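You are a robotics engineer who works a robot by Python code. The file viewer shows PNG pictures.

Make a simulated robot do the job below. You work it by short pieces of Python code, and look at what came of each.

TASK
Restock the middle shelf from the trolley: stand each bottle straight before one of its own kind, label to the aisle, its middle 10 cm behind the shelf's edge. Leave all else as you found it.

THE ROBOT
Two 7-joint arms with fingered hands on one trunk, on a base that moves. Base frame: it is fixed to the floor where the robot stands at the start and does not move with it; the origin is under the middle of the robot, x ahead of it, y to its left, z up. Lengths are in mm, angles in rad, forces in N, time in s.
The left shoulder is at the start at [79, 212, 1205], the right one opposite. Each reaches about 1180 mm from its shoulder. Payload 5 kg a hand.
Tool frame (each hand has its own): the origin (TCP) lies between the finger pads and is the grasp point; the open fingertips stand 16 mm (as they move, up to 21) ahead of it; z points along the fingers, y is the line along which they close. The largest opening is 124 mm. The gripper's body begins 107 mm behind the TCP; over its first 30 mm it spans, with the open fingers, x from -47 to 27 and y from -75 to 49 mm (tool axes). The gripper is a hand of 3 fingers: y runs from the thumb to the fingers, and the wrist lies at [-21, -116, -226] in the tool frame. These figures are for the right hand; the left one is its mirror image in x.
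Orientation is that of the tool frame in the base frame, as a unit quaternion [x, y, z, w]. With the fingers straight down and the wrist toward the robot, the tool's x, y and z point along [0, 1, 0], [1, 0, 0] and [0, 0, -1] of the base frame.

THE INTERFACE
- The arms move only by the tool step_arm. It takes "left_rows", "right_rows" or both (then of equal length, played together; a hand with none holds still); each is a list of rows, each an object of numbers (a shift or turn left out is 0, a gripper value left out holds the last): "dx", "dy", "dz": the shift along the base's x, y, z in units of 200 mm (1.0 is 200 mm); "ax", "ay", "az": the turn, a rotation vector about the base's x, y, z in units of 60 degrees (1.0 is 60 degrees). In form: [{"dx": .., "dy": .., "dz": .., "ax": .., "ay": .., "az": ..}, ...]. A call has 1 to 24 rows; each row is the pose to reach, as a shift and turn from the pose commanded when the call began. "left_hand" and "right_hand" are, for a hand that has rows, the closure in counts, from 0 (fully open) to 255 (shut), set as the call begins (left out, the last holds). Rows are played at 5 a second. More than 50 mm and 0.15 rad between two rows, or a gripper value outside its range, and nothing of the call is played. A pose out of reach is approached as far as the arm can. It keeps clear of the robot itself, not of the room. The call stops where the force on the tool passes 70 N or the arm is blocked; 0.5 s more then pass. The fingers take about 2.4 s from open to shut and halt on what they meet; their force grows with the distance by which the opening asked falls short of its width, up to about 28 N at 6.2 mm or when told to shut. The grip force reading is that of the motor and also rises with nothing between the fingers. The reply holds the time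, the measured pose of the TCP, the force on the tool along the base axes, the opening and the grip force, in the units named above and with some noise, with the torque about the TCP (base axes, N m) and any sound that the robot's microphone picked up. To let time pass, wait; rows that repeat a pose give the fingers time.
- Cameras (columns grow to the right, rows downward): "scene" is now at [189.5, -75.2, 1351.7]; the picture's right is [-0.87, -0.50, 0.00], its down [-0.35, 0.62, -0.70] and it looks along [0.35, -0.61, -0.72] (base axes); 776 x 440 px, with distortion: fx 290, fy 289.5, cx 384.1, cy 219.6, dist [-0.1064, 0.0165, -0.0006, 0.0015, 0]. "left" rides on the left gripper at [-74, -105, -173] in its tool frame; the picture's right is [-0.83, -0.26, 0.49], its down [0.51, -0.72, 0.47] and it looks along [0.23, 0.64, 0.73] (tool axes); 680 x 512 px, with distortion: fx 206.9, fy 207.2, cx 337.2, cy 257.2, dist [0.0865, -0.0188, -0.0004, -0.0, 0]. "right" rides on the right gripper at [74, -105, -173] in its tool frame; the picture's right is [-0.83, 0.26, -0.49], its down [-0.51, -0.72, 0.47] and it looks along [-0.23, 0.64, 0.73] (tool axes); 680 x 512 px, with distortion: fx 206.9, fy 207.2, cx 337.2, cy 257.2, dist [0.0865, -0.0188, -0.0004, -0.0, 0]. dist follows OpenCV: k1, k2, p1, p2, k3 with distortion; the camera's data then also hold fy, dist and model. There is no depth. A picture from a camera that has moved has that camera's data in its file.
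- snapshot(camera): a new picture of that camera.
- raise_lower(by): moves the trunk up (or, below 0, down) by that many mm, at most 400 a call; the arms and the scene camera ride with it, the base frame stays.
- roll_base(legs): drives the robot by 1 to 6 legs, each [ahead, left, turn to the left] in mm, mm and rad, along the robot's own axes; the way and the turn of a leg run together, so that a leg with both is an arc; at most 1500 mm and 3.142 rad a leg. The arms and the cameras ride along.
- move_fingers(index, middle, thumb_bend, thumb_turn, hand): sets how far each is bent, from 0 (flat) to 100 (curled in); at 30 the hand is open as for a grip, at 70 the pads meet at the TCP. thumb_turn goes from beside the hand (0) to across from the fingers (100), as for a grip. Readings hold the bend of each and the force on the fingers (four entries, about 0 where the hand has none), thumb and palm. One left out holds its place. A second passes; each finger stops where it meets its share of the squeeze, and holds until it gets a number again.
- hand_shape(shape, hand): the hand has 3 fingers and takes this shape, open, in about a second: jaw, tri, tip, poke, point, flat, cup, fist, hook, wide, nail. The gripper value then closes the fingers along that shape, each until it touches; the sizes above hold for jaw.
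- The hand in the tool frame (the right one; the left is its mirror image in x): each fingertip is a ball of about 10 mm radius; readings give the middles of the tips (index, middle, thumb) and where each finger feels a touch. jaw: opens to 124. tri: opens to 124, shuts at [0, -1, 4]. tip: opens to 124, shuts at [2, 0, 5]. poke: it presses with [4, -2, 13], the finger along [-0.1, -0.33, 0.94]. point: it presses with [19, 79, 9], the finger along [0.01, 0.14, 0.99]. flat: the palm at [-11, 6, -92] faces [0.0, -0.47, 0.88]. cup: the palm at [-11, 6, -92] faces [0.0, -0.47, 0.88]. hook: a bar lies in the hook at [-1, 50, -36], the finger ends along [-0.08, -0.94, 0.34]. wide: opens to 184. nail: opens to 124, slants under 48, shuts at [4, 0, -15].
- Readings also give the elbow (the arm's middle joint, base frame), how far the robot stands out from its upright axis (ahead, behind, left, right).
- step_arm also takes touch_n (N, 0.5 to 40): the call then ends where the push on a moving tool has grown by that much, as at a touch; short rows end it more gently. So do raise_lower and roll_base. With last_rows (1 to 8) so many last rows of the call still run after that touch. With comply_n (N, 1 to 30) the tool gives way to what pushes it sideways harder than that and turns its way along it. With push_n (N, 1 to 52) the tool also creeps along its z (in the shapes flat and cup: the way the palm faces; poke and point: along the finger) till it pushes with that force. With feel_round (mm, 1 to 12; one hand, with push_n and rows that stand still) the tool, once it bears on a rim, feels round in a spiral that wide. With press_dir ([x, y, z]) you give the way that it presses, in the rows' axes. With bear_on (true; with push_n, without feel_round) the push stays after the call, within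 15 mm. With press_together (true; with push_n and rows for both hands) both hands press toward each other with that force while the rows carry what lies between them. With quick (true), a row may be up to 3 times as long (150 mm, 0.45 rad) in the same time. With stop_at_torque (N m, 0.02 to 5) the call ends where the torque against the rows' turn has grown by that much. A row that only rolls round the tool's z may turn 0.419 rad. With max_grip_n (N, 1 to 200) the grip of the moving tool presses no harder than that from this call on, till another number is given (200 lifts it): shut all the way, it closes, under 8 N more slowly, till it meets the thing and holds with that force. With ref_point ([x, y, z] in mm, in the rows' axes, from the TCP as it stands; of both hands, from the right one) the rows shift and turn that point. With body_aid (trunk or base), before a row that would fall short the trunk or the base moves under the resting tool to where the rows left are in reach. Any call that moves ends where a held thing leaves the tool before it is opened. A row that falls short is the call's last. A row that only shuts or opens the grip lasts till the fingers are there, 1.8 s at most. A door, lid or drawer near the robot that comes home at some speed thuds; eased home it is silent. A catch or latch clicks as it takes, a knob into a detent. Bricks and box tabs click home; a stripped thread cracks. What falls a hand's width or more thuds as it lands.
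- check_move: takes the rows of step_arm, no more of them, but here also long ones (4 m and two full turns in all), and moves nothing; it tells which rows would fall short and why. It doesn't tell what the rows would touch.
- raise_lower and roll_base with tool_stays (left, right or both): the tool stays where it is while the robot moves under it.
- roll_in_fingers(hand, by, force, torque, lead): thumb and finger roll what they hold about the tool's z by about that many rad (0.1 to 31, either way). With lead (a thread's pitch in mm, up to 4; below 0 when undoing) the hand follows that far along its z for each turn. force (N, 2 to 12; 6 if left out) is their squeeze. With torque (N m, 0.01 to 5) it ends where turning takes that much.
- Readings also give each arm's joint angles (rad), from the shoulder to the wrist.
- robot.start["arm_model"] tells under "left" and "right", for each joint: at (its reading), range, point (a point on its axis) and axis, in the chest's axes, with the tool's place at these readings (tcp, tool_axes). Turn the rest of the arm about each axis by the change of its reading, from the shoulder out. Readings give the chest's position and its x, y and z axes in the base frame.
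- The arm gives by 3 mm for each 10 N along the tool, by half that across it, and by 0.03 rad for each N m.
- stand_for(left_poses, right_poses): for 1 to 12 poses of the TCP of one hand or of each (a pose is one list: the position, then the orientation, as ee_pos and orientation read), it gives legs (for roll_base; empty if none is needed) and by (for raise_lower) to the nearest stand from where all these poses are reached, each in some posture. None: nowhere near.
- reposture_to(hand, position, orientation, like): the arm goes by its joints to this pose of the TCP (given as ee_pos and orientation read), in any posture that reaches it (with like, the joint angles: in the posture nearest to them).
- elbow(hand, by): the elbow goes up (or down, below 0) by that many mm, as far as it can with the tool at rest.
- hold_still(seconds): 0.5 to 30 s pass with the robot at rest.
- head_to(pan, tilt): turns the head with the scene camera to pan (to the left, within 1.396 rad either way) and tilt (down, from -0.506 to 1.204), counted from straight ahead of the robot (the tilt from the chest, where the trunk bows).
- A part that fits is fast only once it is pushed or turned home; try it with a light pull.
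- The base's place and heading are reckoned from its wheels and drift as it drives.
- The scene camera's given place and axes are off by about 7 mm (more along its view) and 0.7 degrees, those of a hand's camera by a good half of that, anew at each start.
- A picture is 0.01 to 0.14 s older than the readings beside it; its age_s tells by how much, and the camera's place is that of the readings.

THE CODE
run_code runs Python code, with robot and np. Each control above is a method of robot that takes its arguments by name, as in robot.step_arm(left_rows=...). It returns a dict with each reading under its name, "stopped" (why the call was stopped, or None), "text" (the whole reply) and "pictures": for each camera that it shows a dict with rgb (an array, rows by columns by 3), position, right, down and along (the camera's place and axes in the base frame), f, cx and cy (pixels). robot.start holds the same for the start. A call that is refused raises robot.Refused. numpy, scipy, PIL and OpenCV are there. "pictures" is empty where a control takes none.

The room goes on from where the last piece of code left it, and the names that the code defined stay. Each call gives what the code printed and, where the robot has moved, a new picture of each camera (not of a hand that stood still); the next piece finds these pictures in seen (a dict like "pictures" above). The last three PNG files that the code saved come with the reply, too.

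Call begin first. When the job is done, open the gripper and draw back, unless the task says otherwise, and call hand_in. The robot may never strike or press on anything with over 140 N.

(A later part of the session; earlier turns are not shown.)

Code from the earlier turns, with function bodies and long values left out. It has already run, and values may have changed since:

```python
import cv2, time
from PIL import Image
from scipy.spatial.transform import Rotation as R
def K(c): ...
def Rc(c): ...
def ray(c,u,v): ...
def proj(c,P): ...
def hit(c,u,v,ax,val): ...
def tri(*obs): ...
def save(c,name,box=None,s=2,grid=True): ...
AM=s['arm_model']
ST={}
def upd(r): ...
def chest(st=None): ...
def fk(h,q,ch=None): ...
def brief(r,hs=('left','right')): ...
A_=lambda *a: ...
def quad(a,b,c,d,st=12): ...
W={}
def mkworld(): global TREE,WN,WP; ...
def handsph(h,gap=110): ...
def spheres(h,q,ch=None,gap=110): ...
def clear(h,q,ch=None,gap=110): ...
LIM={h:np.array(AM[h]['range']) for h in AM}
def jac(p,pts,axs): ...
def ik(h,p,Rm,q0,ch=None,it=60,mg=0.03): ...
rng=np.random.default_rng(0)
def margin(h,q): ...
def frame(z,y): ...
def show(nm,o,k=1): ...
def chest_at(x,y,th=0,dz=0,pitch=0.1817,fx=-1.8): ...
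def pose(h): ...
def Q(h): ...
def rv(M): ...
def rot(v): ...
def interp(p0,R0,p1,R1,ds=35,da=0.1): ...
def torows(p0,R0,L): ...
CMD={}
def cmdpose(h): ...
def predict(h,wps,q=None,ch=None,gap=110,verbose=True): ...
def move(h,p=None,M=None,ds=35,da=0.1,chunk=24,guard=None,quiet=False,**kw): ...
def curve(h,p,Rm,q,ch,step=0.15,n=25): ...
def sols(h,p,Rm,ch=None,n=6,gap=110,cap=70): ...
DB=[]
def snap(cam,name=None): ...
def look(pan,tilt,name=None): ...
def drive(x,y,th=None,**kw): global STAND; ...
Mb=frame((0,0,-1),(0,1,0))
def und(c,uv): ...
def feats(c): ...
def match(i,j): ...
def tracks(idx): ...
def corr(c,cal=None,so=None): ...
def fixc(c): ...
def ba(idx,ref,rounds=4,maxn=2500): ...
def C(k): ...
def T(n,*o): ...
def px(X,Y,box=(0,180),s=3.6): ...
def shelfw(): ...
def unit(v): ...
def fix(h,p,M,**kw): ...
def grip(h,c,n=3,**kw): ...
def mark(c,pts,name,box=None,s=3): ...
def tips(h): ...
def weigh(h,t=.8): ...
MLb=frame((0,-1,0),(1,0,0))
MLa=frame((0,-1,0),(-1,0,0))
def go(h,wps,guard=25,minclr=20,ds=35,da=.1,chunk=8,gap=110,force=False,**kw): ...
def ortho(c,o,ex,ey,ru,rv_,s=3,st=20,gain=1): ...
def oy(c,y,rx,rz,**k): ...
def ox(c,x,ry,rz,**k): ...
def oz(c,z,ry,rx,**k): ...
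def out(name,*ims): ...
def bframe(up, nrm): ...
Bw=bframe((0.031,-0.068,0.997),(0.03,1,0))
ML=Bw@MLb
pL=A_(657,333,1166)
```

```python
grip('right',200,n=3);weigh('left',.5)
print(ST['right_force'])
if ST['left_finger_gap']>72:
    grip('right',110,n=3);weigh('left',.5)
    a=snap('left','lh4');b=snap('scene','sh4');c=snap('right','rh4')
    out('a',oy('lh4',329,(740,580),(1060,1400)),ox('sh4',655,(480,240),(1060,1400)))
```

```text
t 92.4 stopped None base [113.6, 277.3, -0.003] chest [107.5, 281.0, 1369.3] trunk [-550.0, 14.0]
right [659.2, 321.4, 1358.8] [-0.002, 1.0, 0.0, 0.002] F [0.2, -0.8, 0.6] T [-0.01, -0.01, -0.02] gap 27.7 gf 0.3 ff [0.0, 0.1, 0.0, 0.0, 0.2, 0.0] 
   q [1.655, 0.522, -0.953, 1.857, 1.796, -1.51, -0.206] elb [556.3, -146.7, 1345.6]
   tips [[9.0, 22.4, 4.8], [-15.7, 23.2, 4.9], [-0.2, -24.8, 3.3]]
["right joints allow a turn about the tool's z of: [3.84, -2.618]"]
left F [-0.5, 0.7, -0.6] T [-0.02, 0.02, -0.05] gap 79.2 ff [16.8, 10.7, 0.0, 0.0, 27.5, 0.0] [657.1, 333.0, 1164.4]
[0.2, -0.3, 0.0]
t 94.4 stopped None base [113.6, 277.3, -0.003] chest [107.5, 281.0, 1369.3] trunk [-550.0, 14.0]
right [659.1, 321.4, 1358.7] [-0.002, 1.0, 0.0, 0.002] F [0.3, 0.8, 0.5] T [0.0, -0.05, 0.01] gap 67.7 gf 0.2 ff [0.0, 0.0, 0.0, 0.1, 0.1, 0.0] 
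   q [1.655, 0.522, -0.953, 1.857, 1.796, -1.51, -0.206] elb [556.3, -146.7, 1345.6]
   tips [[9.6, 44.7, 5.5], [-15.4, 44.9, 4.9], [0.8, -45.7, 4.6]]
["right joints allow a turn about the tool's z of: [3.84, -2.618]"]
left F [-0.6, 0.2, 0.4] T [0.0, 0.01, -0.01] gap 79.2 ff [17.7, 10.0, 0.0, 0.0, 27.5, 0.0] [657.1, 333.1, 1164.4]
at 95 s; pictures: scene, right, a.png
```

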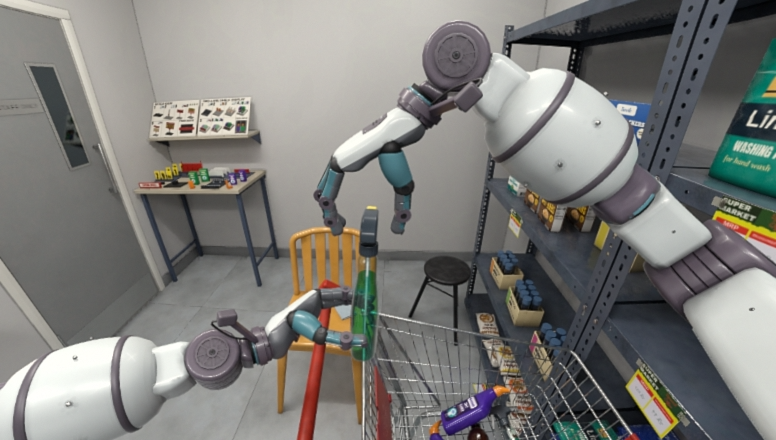

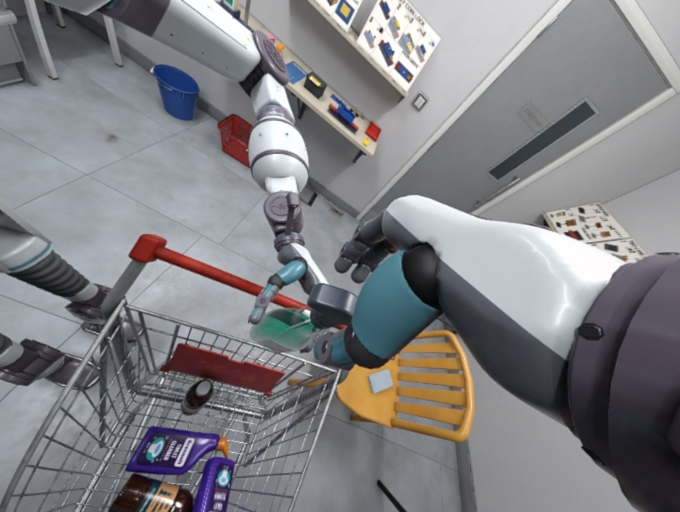

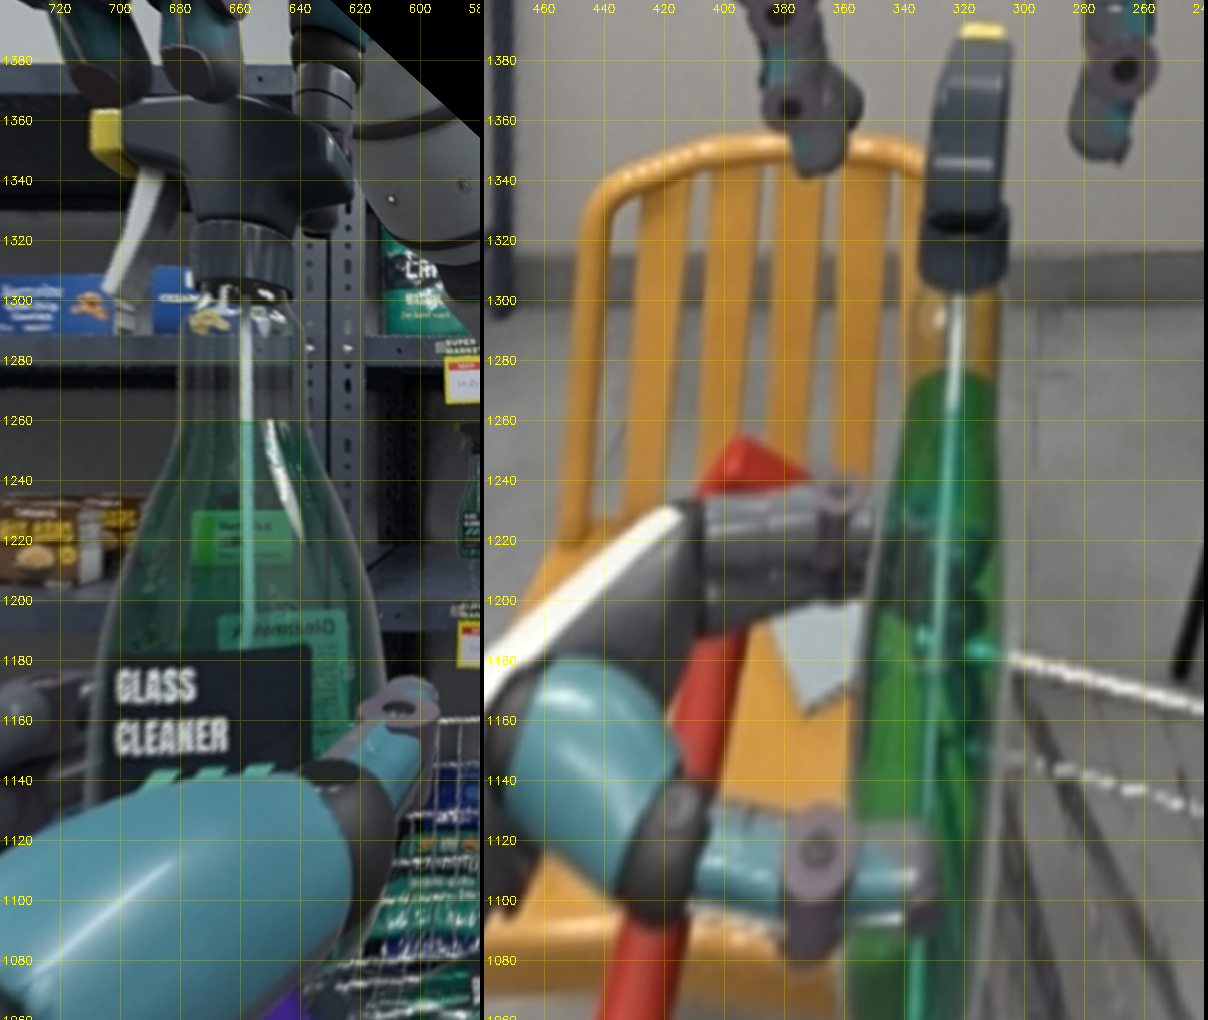

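```python
pl,Ml=pose('left')
Bw=bframe((0.022,-0.068,0.997),(0.03,1,0));Bo=A_(657,330.5,1164)-Bw[:,2]*66
HELD={'left':dict(o=Ml.T@(Bo-pl),B=Ml.T@Bw,h=275,r=40)}
print(HELD)
move('right',(660,320,1430),Mb,ds=20)
Mc=rot([0,0,np.pi/2])@Mb   # thumb to +x, camera looks back
go('right',[((640,120,1400),rot([0,0,.5])@Mb),((600,100,1300),rot([0,0,1.2])@Mb)])
weigh('left')
a=snap('right');save(a,'a')
```

```text
{'left': {'o': array([66.218,  0.649,  2.699]), 'B': array([[-0.01 ,  0.001, -1.   ],
       [ 1.   , -0.007, -0.01 ],
       [-0.007, -1.   , -0.001]]), 'h': 275, 'r': 40}}
t 96.2 stopped None base [113.6, 277.3, -0.003] chest [108.0, 280.1, 1370.5] trunk [-550.0, 14.0]
right [660.2, 321.2, 1429.4] [-0.002, 1.0, 0.0, 0.001] F [0.1, -0.7, 1.0] T [0.02, 0.0, -0.02] gap 67.7 gf 0.0 ff [0.0, 0.1, 0.0, 0.0, 0.0, 0.0] 
   q [1.747, 0.482, -0.923, 1.768, 1.861, -1.573, -0.194] elb [561.9, -128.5, 1391.0]
   clr 109 upper-up
pred ok True worst -7 upper-up minmargin 0.00 q [ 1.61  0.79 -1.04  1.86  2.32 -2.01 -1.41] elb [ 485. -250. 1337.]
NOT RUN
left F [-1.0, -0.3, 0.0] T [0.03, -0.01, -0.01] gap 79.2 ff [17.5, 10.6, 0.0, 0.0, 28.0, 0.0] [656.8, 332.6, 1164.7]
at 97 s; pictures: scene, right, a.png
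```

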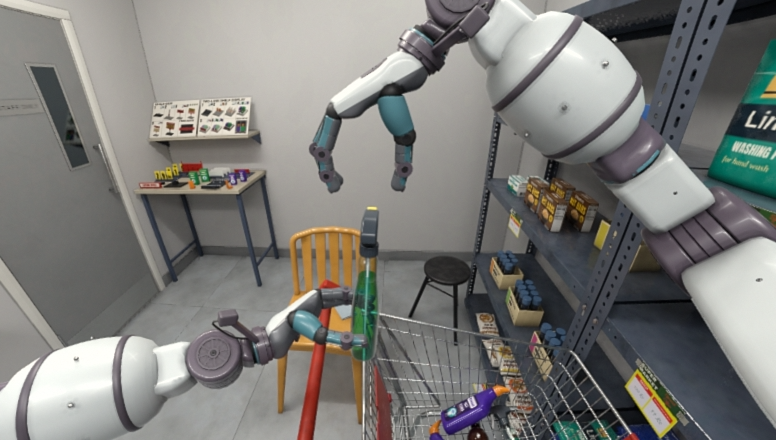

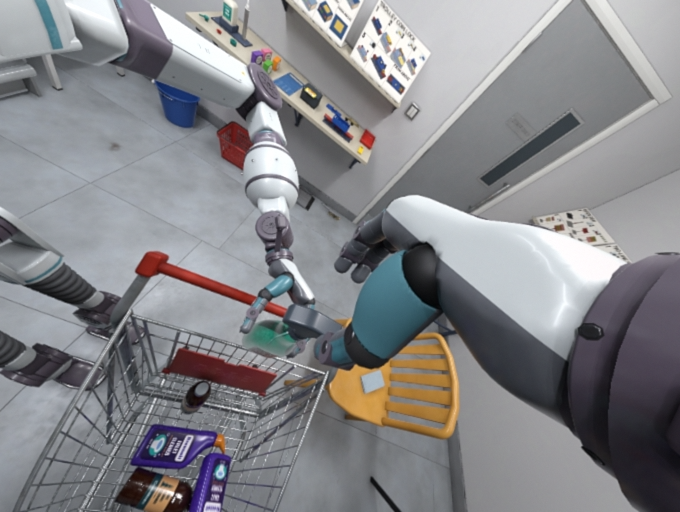

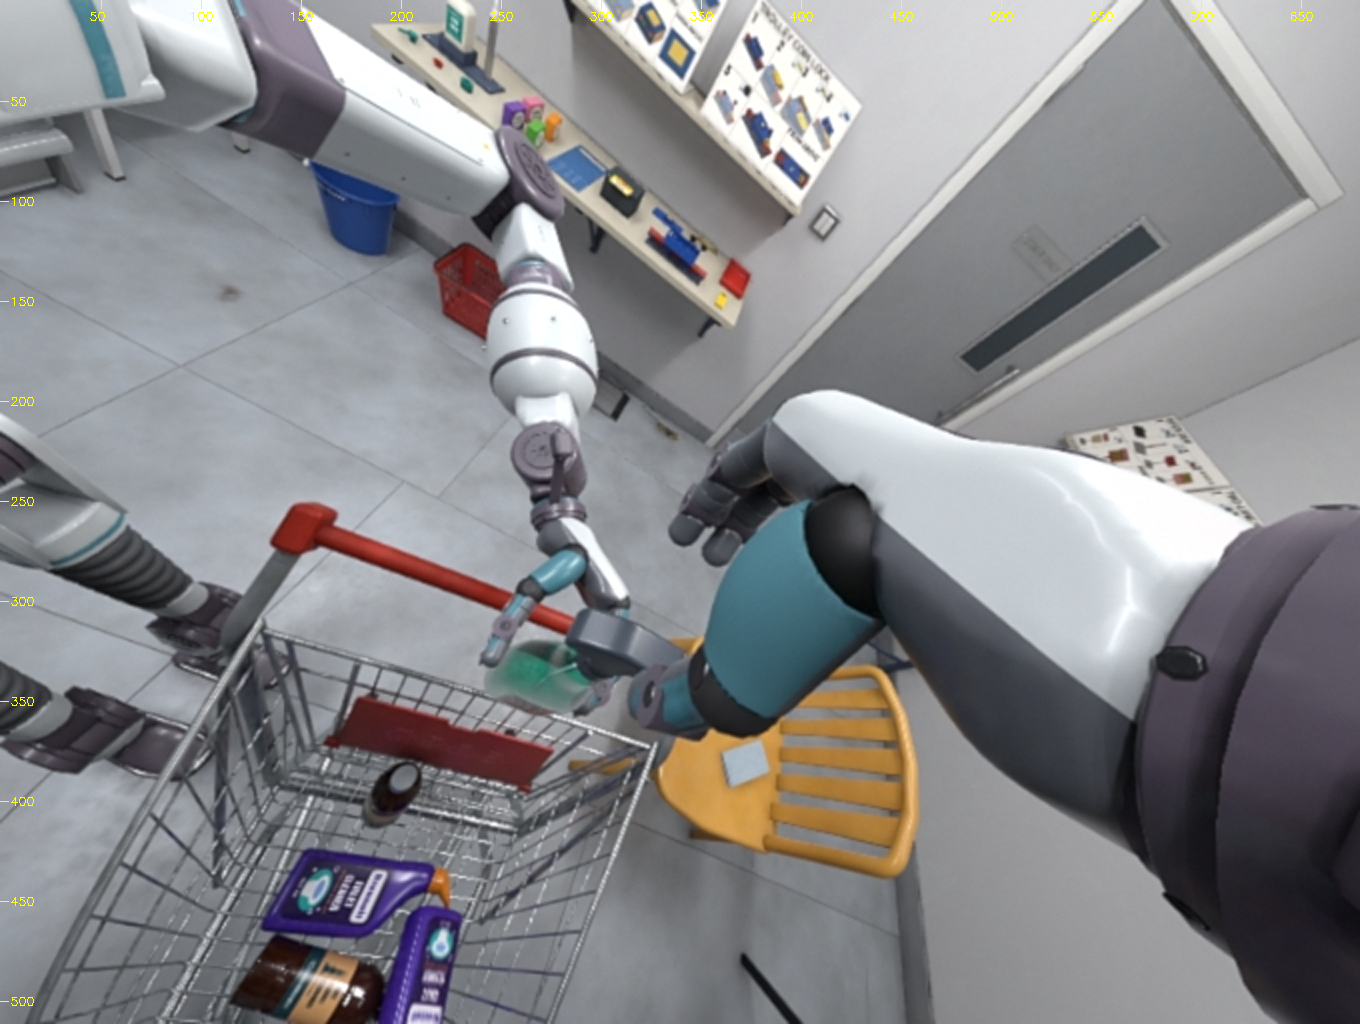

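```python
W['low']=quad((-200,-300,0),(1800,-300,0),(1800,-300,920),(-200,-300,920),20)
W['wall']=quad((-1500,-680,0),(-200,-680,0),(-200,-680,1900),(-1500,-680,1900),30)
W['frame']=np.vstack([quad((400,420,0),(520,-200,0),(520,-200,590),(440,260,550),20),quad((400,420,0),(900,450,0),(850,265,550),(440,260,550),20)])
W['floor']=quad((-900,-600,0),(900,-600,0),(900,1200,0),(-900,1200,0),50)
def cyl(x,y,z0,z1,r): 
    a=np.linspace(0,2*np.pi,16,endpoint=False);return np.array([(x+r*np.cos(t),y+r*np.sin(t),z) for z in np.arange(z0,z1,15) for t in a])
W['back']=np.vstack([cyl(x,-575,1000,1290,40) for x in(680,535,368,234,33,-118)])
mkworld()
def fkN(h,Qs,ch=None):
    m=AM[h];cp,cR=ch or chest();N=len(Qs);Rr=np.tile(np.eye(3),(N,1,1));t=np.zeros((N,3));pts=[]
    for i in range(7):
        p=np.array(m['point'][i]);a=unit(m['axis'][i]);pts.append(Rr@p+t)
        Ri=R.from_rotvec(np.outer(Qs[:,i]-m['at'][i],a)).as_matrix()
        t=np.einsum('nij,nj->ni',Rr,p-Ri@p)+t;Rr=Rr@Ri
    T_=R.from_matrix(np.array(m['tool_axes']).T).as_matrix()
    return (Rr@np.array(m['tcp'])+t)@cR.T+cp,cR@Rr@T_,np.stack(pts,1)@cR.T+cp
def heldsph(h):
    if h not in HELD: return np.zeros((0,4))
    d=HELD[h];return np.array([[*(d['o']+d['B'][:,2]*z),d['r']*(1 if z<.65*d['h'] else .8)] for z in np.linspace(d['r']*.9,d['h']-25,6)])
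def sphN(h,Qs,ch=None,gap=110,held=True):
    p,M,pts=fkN(h,Qs,ch);S=handsph(h,gap)
    if held:S=np.vstack([S,heldsph(h)])
    C=[];r=[]
    for a,b,rs in((1,3,[80,80,75,70,60,60]),(3,5,[60,55,55,72,72,55,58])):
        t=np.linspace(0,1,len(rs))[None,:,None];C.append(pts[:,a,None]*(1-t)+pts[:,b,None]*t);r+=rs
    C.append(np.einsum('nij,kj->nki',M,S[:,:3])+p[:,None]);r+=list(S[:,3])
    return np.concatenate(C,1),np.array(r,float)
def body(ch=None):
    cp,cR=ch or chest();f=unit([cR[0,0],cR[1,0],0]);l=cR[:,1]
    S=[(*(cp+cR@A_(20,0,170)),125)]+[(*(cp+cR@A_(-10,y,z)),115) for y in(-60,60) for z in(0,-120,-240)]
    for z in np.arange(80,1050,110):
        for y in(-85,85): S.append((*(A_(cp[0],cp[1],z)+l*y+f*(20 if z<750 else -40)),110))
    return np.array(S)
def clrN(h,Qs,ch=None,other=True,gap=110,qo=None):
    Qs=np.atleast_2d(Qs);C,r=sphN(h,Qs,ch,gap);d=TREE.query(C.reshape(-1,3),distance_upper_bound=300)[0].reshape(C.shape[:2])-r
    B=body(ch);db=np.linalg.norm(C[:,4:,None]-B[None,None,:,:3],axis=3)-r[None,4:,None]-B[:,3]
    res=np.minimum(d.min(1),db.min((1,2))+25)
    if other:
        o='left' if h=='right' else 'right';Co,ro=sphN(o,(Q(o) if qo is None else qo)[None],ch)
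        do=np.linalg.norm(C[:,:,None]-Co[0][None,None],axis=3)-r[None,:,None]-ro
        res=np.minimum(res,do.min((1,2)))
    return res
def seg(a,b,st=.04): return np.linspace(a,b,int(np.abs(b-a).max()/st)+2)
def rrt(h,q0,q1,need=45,ch=None,iters=1500,**kw):
    c0,c1=clrN(h,np.array([q0,q1]),ch,**kw)
    def free(a,b):
        S=seg(a,b);nd=np.minimum(need,np.minimum(c0-3+np.linalg.norm(S-q0,axis=1)*60,c1-3+np.linalg.norm(S-q1,axis=1)*60))
        return (clrN(h,S,ch,**kw)>=nd).all()
    if free(q0,q1): return [q0,q1]
    lo,hi=LIM[h][:,0]+.1,LIM[h][:,1]-.1;Ts=[[(q0,-1)],[(q1,-1)]];path=None;wt=A_(2,2,1.5,1.5,.6,.6,.4)
    def ext(Tr,q):
        k=int(np.argmin(np.linalg.norm((np.array([n[0] for n in Tr])-q)*wt,axis=1)));a=Tr[k][0];d=q-a;n=np.linalg.norm(d*wt)
        b=q if n<.6 else a+d*.6/n
        if free(a,b): Tr.append((b,k));return 2 if n<.6 else 1
        return 0
    for it in range(iters):
        A,B=Ts[it%2],Ts[1-it%2]
        q=np.clip(q0+(q1-q0)*rng.uniform()+rng.normal(size=7)*rng.uniform(.2,1.0),lo,hi)
        if ext(A,q):
            while True:
                s_=ext(B,A[-1][0])
                if s_!=1:break
            if s_==2:
                def tr(Tr):
                    k=len(Tr)-1;o=[]
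                    while k>=0:o.append(Tr[k][0]);k=Tr[k][1]
                    return o
                path=tr(Ts[0])[::-1]+tr(Ts[1])[1:];break
    if path is None: return None
    for _ in range(120):
        if len(path)<3:break
        i,j=sorted(rng.choice(len(path)-1,2,replace=False));a=path[i]+(path[i+1]-path[i])*rng.uniform();b=path[j]+(path[j+1]-path[j])*rng.uniform()
        if free(a,b): path=path[:i+1]+[a,b]+path[j+1:]
    k=0
    while k<len(path)-2:
        if free(path[k],path[k+2]): path.pop(k+1)
        else:k+=1
    return path
def pshow(h,path,ch=None,**kw):
    for a,b in zip(path[:-1],path[1:]):
        S=seg(a,b);p,M,pts=fkN(h,S,ch);print(b.round(2),'tcp',p[-1].round(0),'elb',pts[-1,3].round(0),'clr %.0f'%clrN(h,S,ch,**kw).min(),'minx %.0f'%min(p[:,0].min(),pts[:,:,0].min()))
QP=A_(0.1,0.16,0,0.35,0,0,0)
p,M,pts,_=fk('right',QP);print(p,M.round(2),pts[[3,5]],clrN('right',QP),clrN('right',Q('right')))
t0=time.time();path=rrt('right',Q('right'),QP);print(time.time()-t0)
if path:pshow('right',path)
```

```text
[238.185 -95.206 211.547] [[-0.01  0.93 -0.36]
 [ 0.99 -0.05 -0.15]
 [-0.16 -0.36 -0.92]] [[127.095  -8.267 893.464]
 [212.264 -76.469 463.967]] [53.955] [58.109]
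14.761693239212036
at 97 s; pictures: none, as the robot has not moved
```

```python
q0=Q('right')
cand=[q0,A_(1.7,0.3,-0.4,1.9,1.5,-1.0,-0.2),A_(1.3,0.2,0,2.3,0.8,-0.4,0),A_(-0.7,0.25,0,2.3,0,0,0),A_(-0.95,0.25,0,1.8,0,0,0),A_(-0.8,0.2,0,1.0,0,0,0),QP]
pshow('right',cand)
```

```text
[ 1.7  0.3 -0.4  1.9  1.5 -1.  -0.2] tcp [ 603.  380. 1767.] elb [ 589.  -61. 1379.] clr 58 minx 127
[ 1.3  0.2  0.   2.3  0.8 -0.4  0. ] tcp [ 521.  152. 1846.] elb [ 565.  -28. 1197.] clr 176 minx 127
[-0.7   0.25  0.    2.3   0.    0.    0.  ] tcp [453.  69. 852.] elb [-206.  -50. 1043.] clr -10 minx -206
[-0.95  0.25  0.    1.8   0.    0.    0.  ] tcp [ 87. -10. 542.] elb [-276.  -50. 1135.] clr -9 minx -276
[-0.8  0.2  0.   1.   0.   0.   0. ] tcp [-300.  -93.  384.] elb [-241.  -26. 1075.] clr 77 minx -300
[0.1  0.16 0.   0.35 0.   0.   0.  ] tcp [238. -95. 212.] elb [127.  -8. 893.] clr 48 minx -300
at 97 s; pictures: none, as the robot has not moved
```

```python
def opt(h,path,cap=60,iters=500,ch=None,sig=.25,**kw):
    path=[np.array(q,float) for q in path];lo,hi=LIM[h][:,0]+.12,LIM[h][:,1]-.12
    def cost(a,b):
        S=seg(a,b,.06);c=clrN(h,S,ch,**kw);L=np.linalg.norm((b-a)*A_(2,2,1.5,1.5,.6,.6,.4));v=np.maximum(0,cap-c)
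        return (v**2).mean()*L/20+v.max()*.5+L
    cs=[cost(a,b) for a,b in zip(path[:-1],path[1:])]
    for it in range(iters):
        k=rng.integers(1,len(path)-1);q=np.clip(path[k]+rng.normal(size=7)*sig*rng.uniform(.2,1)*(rng.uniform(size=7)<.5)*A_(1,.6,1,1,2,2,2),lo,hi)
        a,b=cost(path[k-1],q),cost(q,path[k+1])
        if a+b<cs[k-1]+cs[k]: path[k]=q;cs[k-1],cs[k]=a,b
    return path
t0=time.time();PARK=opt('right',cand,cap=70,iters=700);print(time.time()-t0);pshow('right',PARK)
```

```text
32.073790311813354
[ 1.76  0.43 -0.49  1.9   1.52 -0.96 -0.31] tcp [ 630.  352. 1761.] elb [ 568. -119. 1403.] clr 58 minx 127
[ 1.08  0.43 -0.32  2.02  1.13 -0.25  0.1 ] tcp [ 769.  246. 1628.] elb [ 494. -121. 1122.] clr 109 minx 127
[-0.69  0.27  0.28  2.33  0.54  1.23  0.65] tcp [ 357.  -82. 1205.] elb [-201.  -67. 1044.] clr 87 minx -201
[-0.79  0.29  0.17  1.64  0.18  0.68  0.43] tcp [ 278. -126.  651.] elb [-228.  -73. 1076.] clr 67 minx -228
[ 0.13  0.28 -0.17  0.4   0.42 -0.03  0.02] tcp [ 300. -174.  238.] elb [141. -59. 905.] clr 79 minx -228
[0.1  0.16 0.   0.35 0.   0.   0.  ] tcp [238. -95. 212.] elb [127.  -8. 893.] clr 54 minx 116
at 97 s; pictures: none, as the robot has not moved
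```

```python
def jrun(h,path,st=.45,tol=.2):
    CMD.pop(h,None)
    for a,b in zip(path[:-1],path[1:]):
        n=int(np.ceil(np.abs((b-a)*A_(1,1,1,1,.7,.8,.6)).max()/st))
        for q in np.linspace(a,b,n+1)[1:]:
            p,M=fk(h,q)[:2]
            try: r=upd(robot.reposture_to(hand=h,position=[float(v) for v in p],orientation=[float(v) for v in R.from_matrix(M).as_quat()],like=[float(v) for v in q]))
            except robot.Refused as e: print('refused',q.round(2),e);return False
            e=Q(h)-q;e[4]=e[6]=(e[4]+e[6]) if abs(q[5])<.25 else max(abs(e[4]),abs(e[6]))
            if r['stopped'] or np.abs(e).max()>tol: print('OFF',q.round(2),Q(h),r['stopped']);brief(r,(h,));return False
    brief(r,(h,));return True
jrun('right',PARK[:3]);brief(ST,('left',))
a=snap('right');
```

```text
OFF [ 1.75  0.46 -0.71  1.84  1.69 -1.27 -0.25] [ 2.162  0.686 -1.292  1.831  2.091 -0.843 -0.419] None
t 99.1 stopped None base [113.6, 277.3, -0.003] chest [106.0, 280.4, 1372.2] trunk [-550.0, 14.0]
right [666.3, 366.6, 1581.1] [-0.002, 0.959, 0.22, 0.179] F [0.1, 0.6, 1.0] T [-0.01, -0.02, -0.01] gap 68.1 gf 0.1 ff [0.0, 0.0, 0.1, 0.0, 0.1, 0.0] 
   q [2.162, 0.686, -1.292, 1.831, 2.091, -0.843, -0.419] elb [479.9, -204.0, 1536.7]
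t 99.1 stopped None base [113.6, 277.3, -0.003] chest [106.0, 280.4, 1372.2] trunk [-550.0, 14.0]
left [656.9, 332.7, 1164.4] [0.518, 0.515, -0.5, 0.465] F [0.2, 0.5, -0.6] T [0.02, -0.01, -0.02] gap 79.2 gf 28.5 ff [17.4, 10.7, 0.0, 0.0, 28.0, 0.0] 
   q [0.972, 1.169, -1.201, 2.218, 2.194, 0.065, 0.503] elb [292.1, 917.2, 1225.2]
at 99 s; pictures: scene, right
```

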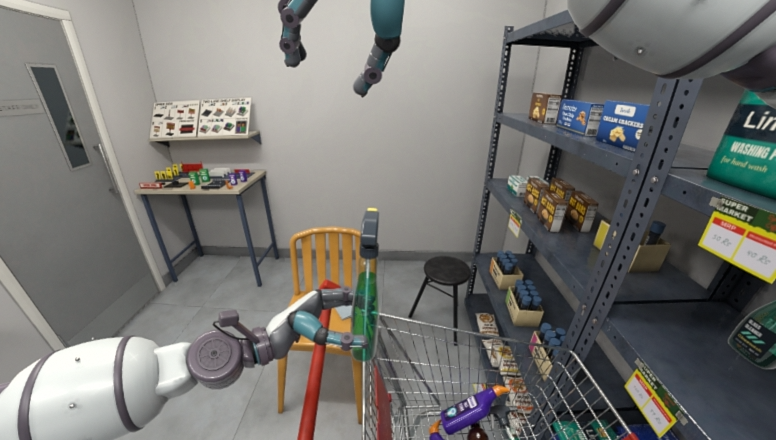

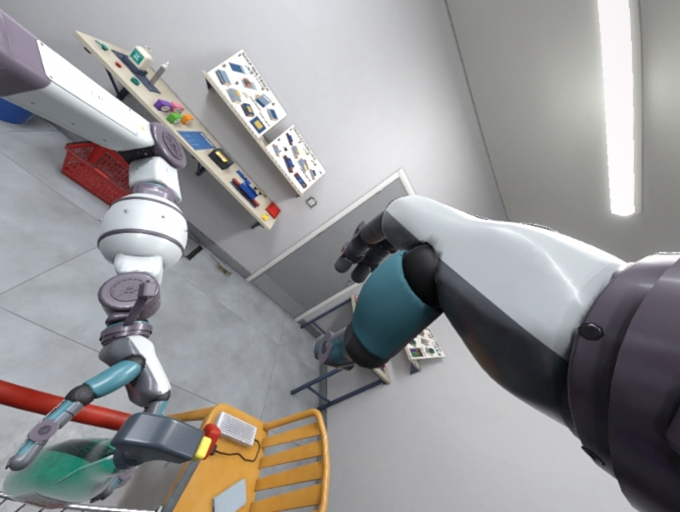

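```python
r=upd(robot.elbow(hand='right',by=-170));brief(r,('right',));CMD.pop('right',None)
def poses_of(h,path,ch=None,ds=42,da=.13):
    out=[];qs=[]
    for a,b in zip(path[:-1],path[1:]):
        S=seg(a,b,.01);p,M,_=fkN(h,S,ch);k0=0
        for k in range(1,len(S)):
            nx=min(k+1,len(S)-1)
            if k==len(S)-1 or np.linalg.norm(p[nx]-p[k0])>ds or np.linalg.norm(rv(M[nx]@M[k0].T))>da:
                out.append((p[k],M[k]));qs.append(S[k]);k0=k
    return out,np.array(qs)
def simrows(h,L,q=None,ch=None):
    q=Q(h) if q is None else q;o=[];oks=[]
    for p,M in L:
        q,ok=ik(h,p,M,q,ch,15,0.0);o.append(q);oks.append(ok)
    return np.array(o),np.array(oks)
path=[Q('right')]+PARK[1:]
L,qs=poses_of('right',path);qq,oks=simrows('right',L);c=clrN('right',qq)
e0=fkN('right',qs)[2][:,3];e1=fkN('right',qq)[2][:,3]
for k in range(0,len(L),4): print(k,oks[k],'%.0f'%c[k],qq[k].round(2),e0[k].round(0),e1[k].round(0))
print(len(L),c.min())
```

```text
t 101.0 stopped None base [113.6, 277.3, -0.003] chest [106.4, 280.3, 1371.7] trunk [-550.0, 14.0]
right [665.2, 366.5, 1580.3] [-0.002, 0.959, 0.22, 0.179] F [0.1, 0.1, 0.0] T [-0.01, -0.04, -0.01] gap 68.1 gf 0.1 ff [0.0, 0.0, 0.0, 0.0, 0.2, 0.0] 
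   q [1.7, 0.396, -0.618, 1.831, 1.632, -1.351, -0.246] elb [576.2, -100.1, 1372.4]
0 True 140 [ 1.7   0.39 -0.58  1.85  1.6  -1.29 -0.26] [ 574. -102. 1382.] [ 576.  -97. 1379.]
4 True 147 [ 1.72  0.37 -0.42  1.9   1.47 -1.04 -0.31] [ 566. -118. 1404.] [ 578.  -91. 1389.]
8 True 167 [ 1.37  0.33 -0.3   1.96  1.29 -0.72 -0.15] [ 552. -120. 1255.] [ 563.  -75. 1233.]
12 True 145 [ 1.03  0.25 -0.17  2.02  1.23 -0.44 -0.12] [ 492. -121. 1123.] [ 500.  -44. 1090.]
16 True 49 [ 0.67  0.18 -0.03  2.09  1.75 -0.18 -0.64] [ 375. -109.  999.] [379. -16. 970.]
20 True 41 [ 0.41 -0.23  0.32  2.15  2.05 -0.47 -1.05] [231. -98. 931.] [267. 168. 921.]
24 True -41 [ 0.19 -0.4   0.54  2.21  2.38 -0.67 -1.31] [ 70. -87. 918.] [165. 238. 921.]
28 True -108 [-0.09 -0.4   0.64  2.28  2.78 -0.84 -1.55] [-87. -76. 963.] [ 36. 236. 928.]
32 False -84 [-0.23 -0.4   0.84  2.32  2.86 -1.06 -1.44] [-202.  -67. 1045.] [-30. 231. 945.]
36 True -34 [-0.37 -0.37  0.76  2.13  2.73 -1.06 -1.66] [-210.  -68. 1054.] [-90. 218. 967.]
40 True 8 [-0.44 -0.31  0.75  1.95  2.53 -1.03 -1.76] [-217.  -70. 1063.] [-119.  192.  975.]
44 True 28 [-0.49 -0.26  0.75  1.79  2.37 -0.98 -1.84] [-224.  -71. 1070.] [-144.  169.  984.]
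48 True 47 [-0.54 -0.21  0.75  1.64  2.22 -0.91 -1.93] [-229.  -72. 1077.] [-165.  147.  995.]
52 True 26 [-0.38 -0.14  0.72  1.34  2.09 -0.73 -2.  ] [-158.  -69. 1006.] [-104.  114.  949.]
56 True 4 [-0.17 -0.03  0.66  0.94  1.93 -0.45 -2.04] [-42. -65. 939.] [-10.  59. 908.]
60 True 80 [ 0.13  0.22  0.18  0.39  1.11 -0.08 -1.02] [140. -59. 906.] [141. -40. 901.]
64 -118.88860100562897
at 101 s; pictures: scene
```

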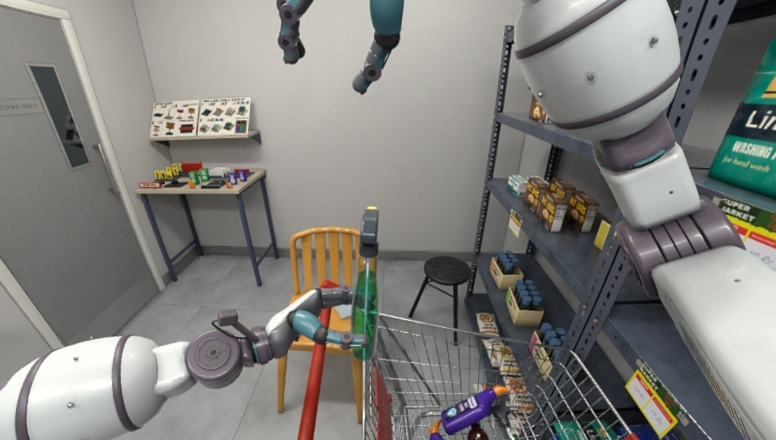

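```python
def flow(h,q0,wps,goal=None,ch=None,ds=40,da=.125):
    q=np.array(q0,float);Qs=[q];ok=True
    for w in wps:
        for _ in range(40):
            p,M,pts,axs=fk(h,q,ch);J=jac(p,pts,axs);n=np.linalg.svd(J)[2][-1];d=w-q;d=d-n*(n@d);nd=np.abs(d).max()
            if nd<.08:break
            v=J@d;s_=min(1,ds/(300*np.linalg.norm(v[:3])+1e-6),da/(np.linalg.norm(v[3:])+1e-6),.12/nd)
            q=np.clip(q+d*s_,LIM[h][:,0],LIM[h][:,1]);Qs.append(q)
    for g in (goal or []):
        p,M=fk(h,q,ch)[:2]
        for pp,MM in interp(p,M,np.array(g[0],float),g[1],ds,da):
            q,o=ik(h,pp,MM,q,ch,8,0.0);ok&=o;Qs.append(q)
    return np.array(Qs),ok
def fcost(h,Qs,ok,cap,ch,qgoal=None,extra=None,**kw):
    c=clrN(h,Qs,ch,**kw);v=np.maximum(0,cap-c);dq=np.abs(np.diff(Qs,axis=0))
    mg=np.minimum(Qs-LIM[h][:,0],LIM[h][:,1]-Qs);mg[:,1]+=.12;mg[:,3]+=.12;m=np.maximum(0,.35-mg)
    cost=(v**2).sum()/200+v.max()*.4+np.linalg.norm(dq*A_(2,2,1.5,1.5,.7,.7,.5),axis=1).sum()+(m**2).sum()*10+m.max()*10+(0 if ok else 100)+(np.maximum(0,dq-.2)).sum()*15
    cost+=(np.maximum(0,.25-np.abs(Qs[:,5]))).sum()*.7
    if qgoal is not None: cost+=np.linalg.norm((Qs[-1]-qgoal)*A_(2,3,2,2,.4,.7,.3))*8
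    if extra: cost+=extra(Qs)
    return cost
def fopt(h,wps,goal=None,q0=None,cap=65,iters=400,ch=None,sig=.35,qgoal=None,extra=None,**kw):
    q0=Q(h) if q0 is None else q0;wps=[np.array(w,float) for w in wps]
    f=lambda w:fcost(h,*flow(h,q0,w,goal,ch),cap,ch,qgoal,extra,**kw)
    best=f(wps)
    for it in range(iters if wps else 0):
        w=list(wps);k=rng.integers(len(w));w[k]=np.clip(w[k]+rng.normal(size=7)*sig*rng.uniform(.2,1)*(rng.uniform(size=7)<.5)*A_(1,.7,1,1,2,2,2),LIM[h][:,0]+.1,LIM[h][:,1]-.1)
        c=f(w)
        if c<best:best,wps=c,w
    Qs,ok=flow(h,q0,wps,goal,ch);return Qs,ok,wps,best
def fshow(h,Qs,ch=None,every=6,**kw):
    c=clrN(h,Qs,ch,**kw);p,M,pts=fkN(h,Qs,ch)
    for k in list(range(0,len(Qs)-1,every))+[len(Qs)-1]: print(k,'clr %.0f'%c[k],Qs[k].round(2),'tcp',p[k].round(0),'elb',pts[k,3].round(0))
    print('min clr %.0f at %d'%(c.min(),c.argmin()),'minmargin %.2f'%min(margin(h,q) for q in Qs),'maxstep %.2f'%np.abs(np.diff(Qs,axis=0)).max())
def frun(h,Qs,chunk=6,need=20,**kw):
    p,M,_=fkN(h,Qs);pm,Mm=pose(h);dp=pm-p[0];dM=M[0].T@Mm
    L=[];pp,MM=pm,Mm
    for k in range(1,len(Qs)):
        f=max(0,1-k/8);t=(p[k]+dp*f,M[k]@rot(rv(dM)*f));L+=interp(pp,MM,*t,48,.145);pp,MM=t
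    p0,R0=pm,Mm
    while L:
        qq,oks=simrows(h,L[:chunk+3]);c=clrN(h,qq,**kw)
        if c.min()<need or not oks.all(): print('HALT: clr',c.round(0),oks,'rows left',len(L));brief(ST,(h,));return False
        sg,L=L[:chunk],L[chunk:]
        r=upd(robot.step_arm(**{h+'_rows':torows(p0,R0,sg)}));p0,R0=sg[-1];CMD[h]=(p0,R0)
        pm,Mm=pose(h);err=np.linalg.norm(pm-p0);ea=np.linalg.norm(rv(Mm@R0.T))
        if r['stopped'] or err>12 or ea>.08: print('STOP',r['stopped'],err,ea,'rows left',len(L));print(r['text'][-500:]);brief(r,(h,));CMD.pop(h,None);return False
    brief(r,(h,));print('   clr',clrN(h,Q(h),**kw).round(0),'dq',(Q(h)-Qs[-1]).round(2));return True
t0=time.time()
QP=A_(0.1,0.2,0,0.55,0,-.6,0)
Qs,ok,wps,best=fopt('right',[A_(1.1,.35,-.2,2.1,.8,-1.,0),A_(-.6,.3,.2,2.3,0,-.9,0),A_(-.8,.3,.2,1.6,0,-.7,0),QP],qgoal=QP,iters=600)
print(time.time()-t0,best);fshow('right',Qs)
```

```text
87.95890498161316 21.106826647749568
0 clr 140 [ 1.7   0.4  -0.62  1.83  1.63 -1.35 -0.25] tcp [ 666.  367. 1583.] elb [ 576.  -98. 1376.]
6 clr 77 [ 1.61  0.53 -0.57  2.01  0.96 -1.06  0.12] tcp [ 757.  290. 1659.] elb [ 548. -157. 1341.]
12 clr 83 [ 1.42  0.51 -0.35  2.17  0.24 -0.97  0.41] tcp [ 747.  147. 1758.] elb [ 537. -156. 1266.]
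18 clr 165 [ 1.21  0.37 -0.03  2.34 -0.46 -0.85  0.55] tcp [ 631.  -52. 1794.] elb [ 526. -104. 1169.]
24 clr 102 [ 0.87  0.31  0.08  2.39 -0.76 -0.73  0.56] tcp [ 650. -122. 1656.] elb [ 444.  -79. 1041.]
30 clr 126 [ 0.42  0.3   0.12  2.4  -0.9  -0.68  0.5 ] tcp [ 696. -148. 1425.] elb [270. -75. 934.]
36 clr 96 [-0.05  0.28  0.15  2.4  -1.06 -0.62  0.45] tcp [ 644. -170. 1194.] elb [ 56. -69. 914.]
42 clr 83 [-0.55  0.26  0.19  2.41 -1.23 -0.55  0.39] tcp [ 498. -185. 1008.] elb [-154.  -62. 1001.]
48 clr 65 [-0.82  0.21  0.22  2.33 -1.05 -0.57  0.44] tcp [ 353. -205.  849.] elb [-245.  -40. 1084.]
54 clr 73 [-0.83  0.18  0.21  2.16 -0.52 -0.74  0.59] tcp [ 232. -180.  679.] elb [-251.  -24. 1086.]
60 clr 77 [-0.84  0.14  0.21  1.99  0.01 -0.91  0.74] tcp [ 98. -88. 572.] elb [-257.   -6. 1088.]
66 clr 99 [-0.55  0.19  0.12  1.47  0.17 -0.87  0.69] tcp [ 75. -72. 406.] elb [-160.  -27.  995.]
72 clr 79 [-0.09  0.25 -0.02  0.75  0.19 -0.73  0.49] tcp [ 132. -116.  272.] elb [ 38. -48. 911.]
74 clr 79 [ 0.07  0.24 -0.06  0.51  0.21 -0.69  0.39] tcp [ 156. -116.  255.] elb [111. -43. 902.]
min clr 58 at 47 minmargin 0.10 maxstep 0.12
at 101 s; pictures: none, as the robot has not moved
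```

```python
PARKQ=Qs.copy()
ok=frun('right',Qs,need=25);brief(ST,('left',))
a=snap('right');b=look(-1.0,0.6)
```

```text
t 124.6 stopped None base [113.7, 277.3, -0.003] chest [108.0, 279.8, 1369.4] trunk [-550.0, 14.0]
right [155.8, -115.0, 254.0] [0.803, 0.422, -0.304, -0.291] F [0.3, 0.4, -0.4] T [-0.01, -0.01, -0.01] gap 68.1 gf 0.1 ff [0.0, 0.0, 0.0, 0.0, 0.0, 0.0] 
   q [0.068, 0.26, -0.147, 0.525, 0.253, -0.696, 0.436] elb [109.0, -49.4, 901.6]
   clr [84.] dq [ 0.    0.02 -0.08  0.01  0.04 -0.01  0.05]
t 124.6 stopped None base [113.7, 277.3, -0.003] chest [108.0, 279.8, 1369.4] trunk [-550.0, 14.0]
left [657.7, 332.7, 1164.7] [0.518, 0.515, -0.502, 0.463] F [0.4, 0.8, -6.4] T [-0.02, 0.01, -0.03] gap 78.5 gf 27.5 ff [17.6, 10.0, 0.1, 0.0, 27.3, 0.0] 
   q [0.984, 1.173, -1.208, 2.222, 2.208, 0.066, 0.49] elb [291.7, 919.6, 1225.4]
at 126 s; pictures: scene, right
```

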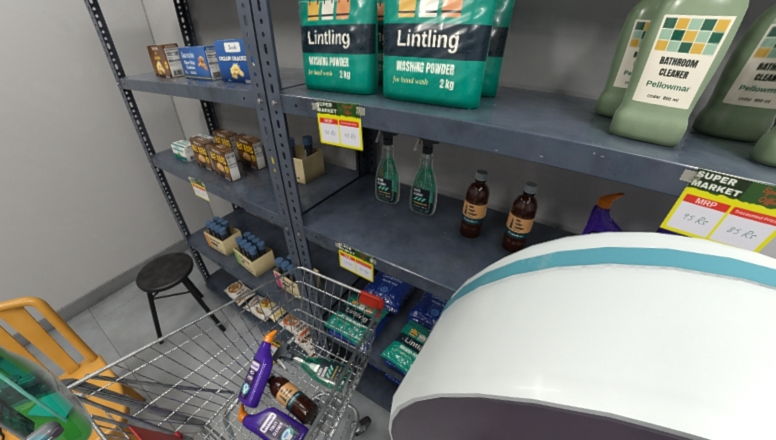

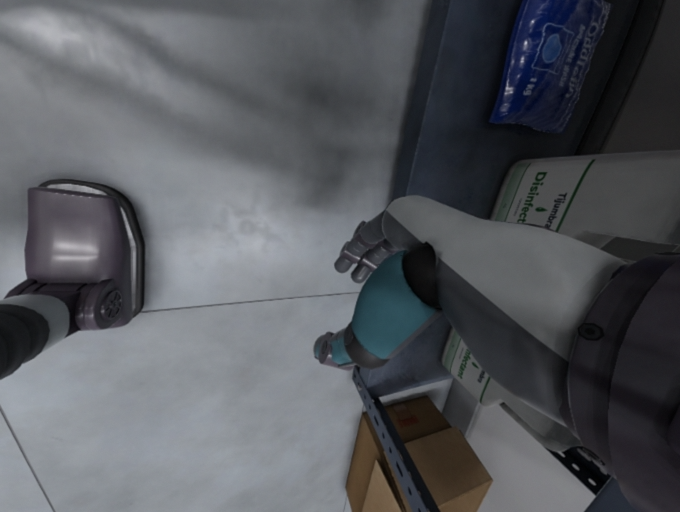

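```python
W['box']=cyl(-400,-430,0,400,190);mkworld()
for st in[(130,200,-.5),(130,200,-.8),(160,150,-.8)]:
    ch=chest_at(*st);print(st,'right park clr',clrN('right',Q('right'),ch).round(0),'body',(TREE.query(body(ch)[:,:3])[0]-body(ch)[:,3])[body(ch)[:,2]>150].min().round(0))
    show(' 680b',sols('left',(680,-405,1076),MLb,ch),2)
    show(' 535a',sols('left',(535,-405,1090),MLa,ch),2)
    show(' G1a',sols('left',(620,-100,615),frame((0,0,-1),(0,-1,0)),ch),2)
    show(' B1a',sols('left',(650,15,605),frame((0,0,-1),(0,-1,0)),ch),1)
    show(' P1b',sols('left',(630,110,590),frame((0,0,-1),(0,1,0)),ch),1)
```

```text
(130, 200, -0.5) right park clr [18.] body 81.0
 680b clr 80 fore-mid (hand 33 hand-mid) q [ 1.63  0.13 -2.1   1.53 -0.42 -1.13 -2.53] elb [ 677.  180. 1288.]
 680b clr 21 upper-rear (hand 33 hand-mid) q [ 0.74  0.07 -0.9   1.53 -0.66 -0.57  2.65] elb [490. 250. 973.]
 535a clr 98 upper-rear (hand 43 cam-mid) q [ 1.13  0.25 -1.24  1.46 -0.71  0.63  0.12] elb [ 631.  263. 1101.]
 535a clr 52 upper-rear (hand 42 cam-mid) q [ 0.82  0.04 -0.74  1.46  1.8  -0.97 -2.74] elb [514. 226. 997.]
 G1a clr 85 upper-handle (hand 20 hand-front) q [ 1.32  0.4  -2.16  1.4   0.5  -0.21  0.84] elb [ 676.  323. 1158.]
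 G1a clr 64 upper-handle (hand 20 hand-front) q [ 1.27  0.42 -2.08  1.4   0.64 -0.24  0.65] elb [ 670.  337. 1144.]
 B1a clr 54 fore-rear (hand 95 cam-near) q [ 1.48  0.44 -2.52  1.49  2.29  0.21 -0.81] elb [ 702.  340. 1220.]
 P1b clr 81 fore-near (hand 65 hand-rear) q [ 1.41  0.21 -2.43  1.36  1.53 -1.24 -2.92] elb [ 667.  238. 1181.]
(130, 200, -0.8) right park clr [58.] body 80.0
 680b clr 80 fore-mid (hand 33 hand-mid) q [ 1.65  0.46 -2.12  1.71 -0.41 -1.27 -2.54] elb [ 732.  149. 1300.]
 680b clr 20 upper-rear (hand 33 hand-mid) q [ 0.6   0.25 -0.64  1.71 -0.66 -0.64  2.6 ] elb [514. 248. 949.]
 535a clr 112 fore-mid (hand 42 cam-mid) q [ 1.14  0.61 -1.26  1.66 -0.45  0.44 -0.05] elb [ 709.  259. 1138.]
 535a clr 49 upper-near (hand 42 cam-mid) q [ 0.65  0.19 -0.42  1.66  1.66 -1.   -2.63] elb [517. 215. 959.]
 G1a clr 74 upper-handle (hand 20 hand-front) q [ 1.15  0.75 -1.92  1.56  0.29 -0.31  0.96] elb [ 719.  329. 1144.]
 G1a clr 62 upper-handle (hand 20 hand-front) q [ 1.11  0.76 -1.87  1.56 -2.79  0.32 -2.28] elb [ 715.  338. 1136.]
 B1a clr 67 fore-rear (hand 95 cam-near) q [ 1.42  0.77 -2.47  1.62 -0.74 -0.32  2.18] elb [ 752.  319. 1223.]
 P1b clr 76 upper-handle (hand 65 hand-rear) q [ 1.09  0.68 -1.89  1.51 -1.96  1.49  0.29] elb [ 702.  307. 1115.]
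(160, 150, -0.8) right park clr [9.] body 80.0
 680b clr 79 upper-rear (hand 33 hand-mid) q [ 0.9   0.58 -1.19  1.86  2.47  1.   -0.05] elb [ 691.  245. 1060.]
 680b clr 80 fore-mid (hand 33 hand-mid) q [ 1.6   0.54 -2.09  1.86 -0.46 -1.35 -2.61] elb [ 773.  137. 1284.]
 535a clr 75 upper-rear (hand 42 cam-mid) q [ 0.88  0.61 -0.98  1.82 -0.95  0.5   0.32] elb [ 698.  259. 1067.]
 535a clr 112 fore-mid (hand 43 cam-mid) q [ 1.15  0.7  -1.34  1.82  2.83 -0.34  2.96] elb [ 753.  250. 1154.]
 G1a clr 80 upper-handle (hand 20 hand-front) q [ 1.09  0.83 -1.91  1.67  0.12 -0.36  1.07] elb [ 747.  322. 1143.]
 G1a clr 119 fore-near (hand 20 hand-front) q [ 1.41  0.67 -2.41  1.67  2.75  0.41 -1.24] elb [ 773.  220. 1211.]
 B1a clr 70 fore-rear (hand 95 cam-near) q [ 1.38  0.86 -2.46  1.72 -0.73 -0.38  2.09] elb [ 780.  312. 1220.]
 P1b clr 81 fore-near (hand 65 hand-rear) q [ 1.21  0.69 -2.15  1.63 -1.9   1.34  0.42] elb [ 750.  250. 1148.]
at 126 s; pictures: none, as the robot has not moved
```

```python
def toolfor(h,o,B=np.eye(3)):
    d=HELD[h];M=B@d['B'].T;return np.array(o,float)-M@d['o'],M
def bottle(h):
    p,M=pose(h);d=HELD[h];return p+M@d['o'],M@d['B']
def sweep(to,via=None):
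    a=A_(*ST['robot x, y, heading']);b=A_(*to);cp,cR=chest();o=[]
    way=[a]+([A_(*via)] if via is not None else [])+[b]
    for a_,b_ in zip(way[:-1],way[1:]):
      for s_ in np.linspace(a_,b_,12):
        Z=rot([0,0,s_[2]-a[2]]);ch=(Z@(cp-A_(a[0],a[1],0))+A_(s_[0],s_[1],0),Z@cR);Bd=body(ch);Bd=Bd[Bd[:,2]>150]
        o.append([clrN('left',Q('left'),ch,other=False)[0],clrN('right',Q('right'),ch,other=False)[0],(TREE.query(Bd[:,:3])[0]-Bd[:,3]).min()])
    o=np.array(o);print('sweep clr left,right,body',o.min(0).round(0));return o.min()
p,M=toolfor('left',(680,340,1170))
go('left',[(p,M)],ds=20)
if sweep((130,215,-.8),via=(113,277,-.8))>35:
    drive(113.7,277.3,-.8);drive(130,215)
    for pan,tilt in((0.3,0.75),(-0.2,0.55),(-0.7,0.55)): c=look(pan,tilt)
    snap('left')
    save(DB[-3],'a');save(DB[-2],'b')
```

```text
pred ok True worst 89 hand-handle minmargin 0.28 q [ 1.11  1.19 -1.21  2.23  2.29  0.09  0.53] elb [ 303.  924. 1251.]
t 127.5 stopped None base [113.6, 277.3, -0.003] chest [106.8, 280.9, 1369.7] trunk [-550.0, 14.0]
left [680.0, 341.1, 1236.0] [-0.501, -0.501, 0.505, -0.493] F [0.6, 0.1, -6.5] T [0.0, -0.01, 0.02] gap 78.5 gf 27.9 ff [17.5, 9.8, 0.0, 0.1, 27.3, 0.1] 
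   q [1.103, 1.189, -1.206, 2.229, 2.271, 0.082, 0.552] elb [303.2, 922.7, 1248.7]
   clr 131 hand-handle
sweep clr left,right,body [96. 77. 80.]
t 129.8 stopped None base [112.3, 279.9, -0.821] chest [107.8, 279.9, 1371.1] trunk [-549.0, 14.0]
left [544.5, -97.0, 1235.9] [-0.659, -0.258, 0.66, -0.251] F [-0.4, -0.5, -5.4] T [0.0, -0.02, -0.02] gap 78.3 gf 27.5 ff [17.3, 9.6, 0.0, 0.1, 26.7, 0.1] 
   q [1.098, 1.187, -1.201, 2.229, 2.269, 0.08, 0.552] elb [714.7, 575.5, 1251.9]
right [-147.0, -24.3, 254.2] [0.906, 0.067, -0.161, -0.386] F [0.1, 0.1, -0.2] T [0.03, 0.01, 0.02] gap 68.1 gf 0.0 ff [0.0, 0.1, 0.0, 0.0, 0.0, 0.0] 
   q [0.066, 0.26, -0.145, 0.529, 0.251, -0.696, 0.438] elb [-131.0, 57.6, 903.5]
t 131.4 stopped None base [132.0, 213.9, -0.82] chest [125.5, 218.4, 1369.8] trunk [-549.0, 14.0]
left [562.0, -160.4, 1237.2] [-0.659, -0.259, 0.66, -0.251] F [-0.1, 0.6, -5.3] T [0.0, -0.01, 0.02] gap 78.4 gf 28.2 ff [17.2, 10.4, 0.0, 0.0, 27.6, 0.0] 
   q [1.098, 1.187, -1.201, 2.229, 2.269, 0.08, 0.552] elb [728.2, 512.2, 1249.4]
right [-128.9, -90.9, 254.5] [0.906, 0.067, -0.162, -0.386] F [0.3, -0.4, 0.3] T [-0.01, 0.01, -0.01] gap 68.1 gf 0.0 ff [0.0, 0.1, 0.0, 0.0, 0.0, 0.1] 
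   q [0.066, 0.26, -0.147, 0.529, 0.251, -0.696, 0.44] elb [-114.8, -11.2, 901.2]
at 136 s; pictures: scene, right, left, a.png, b.png
```

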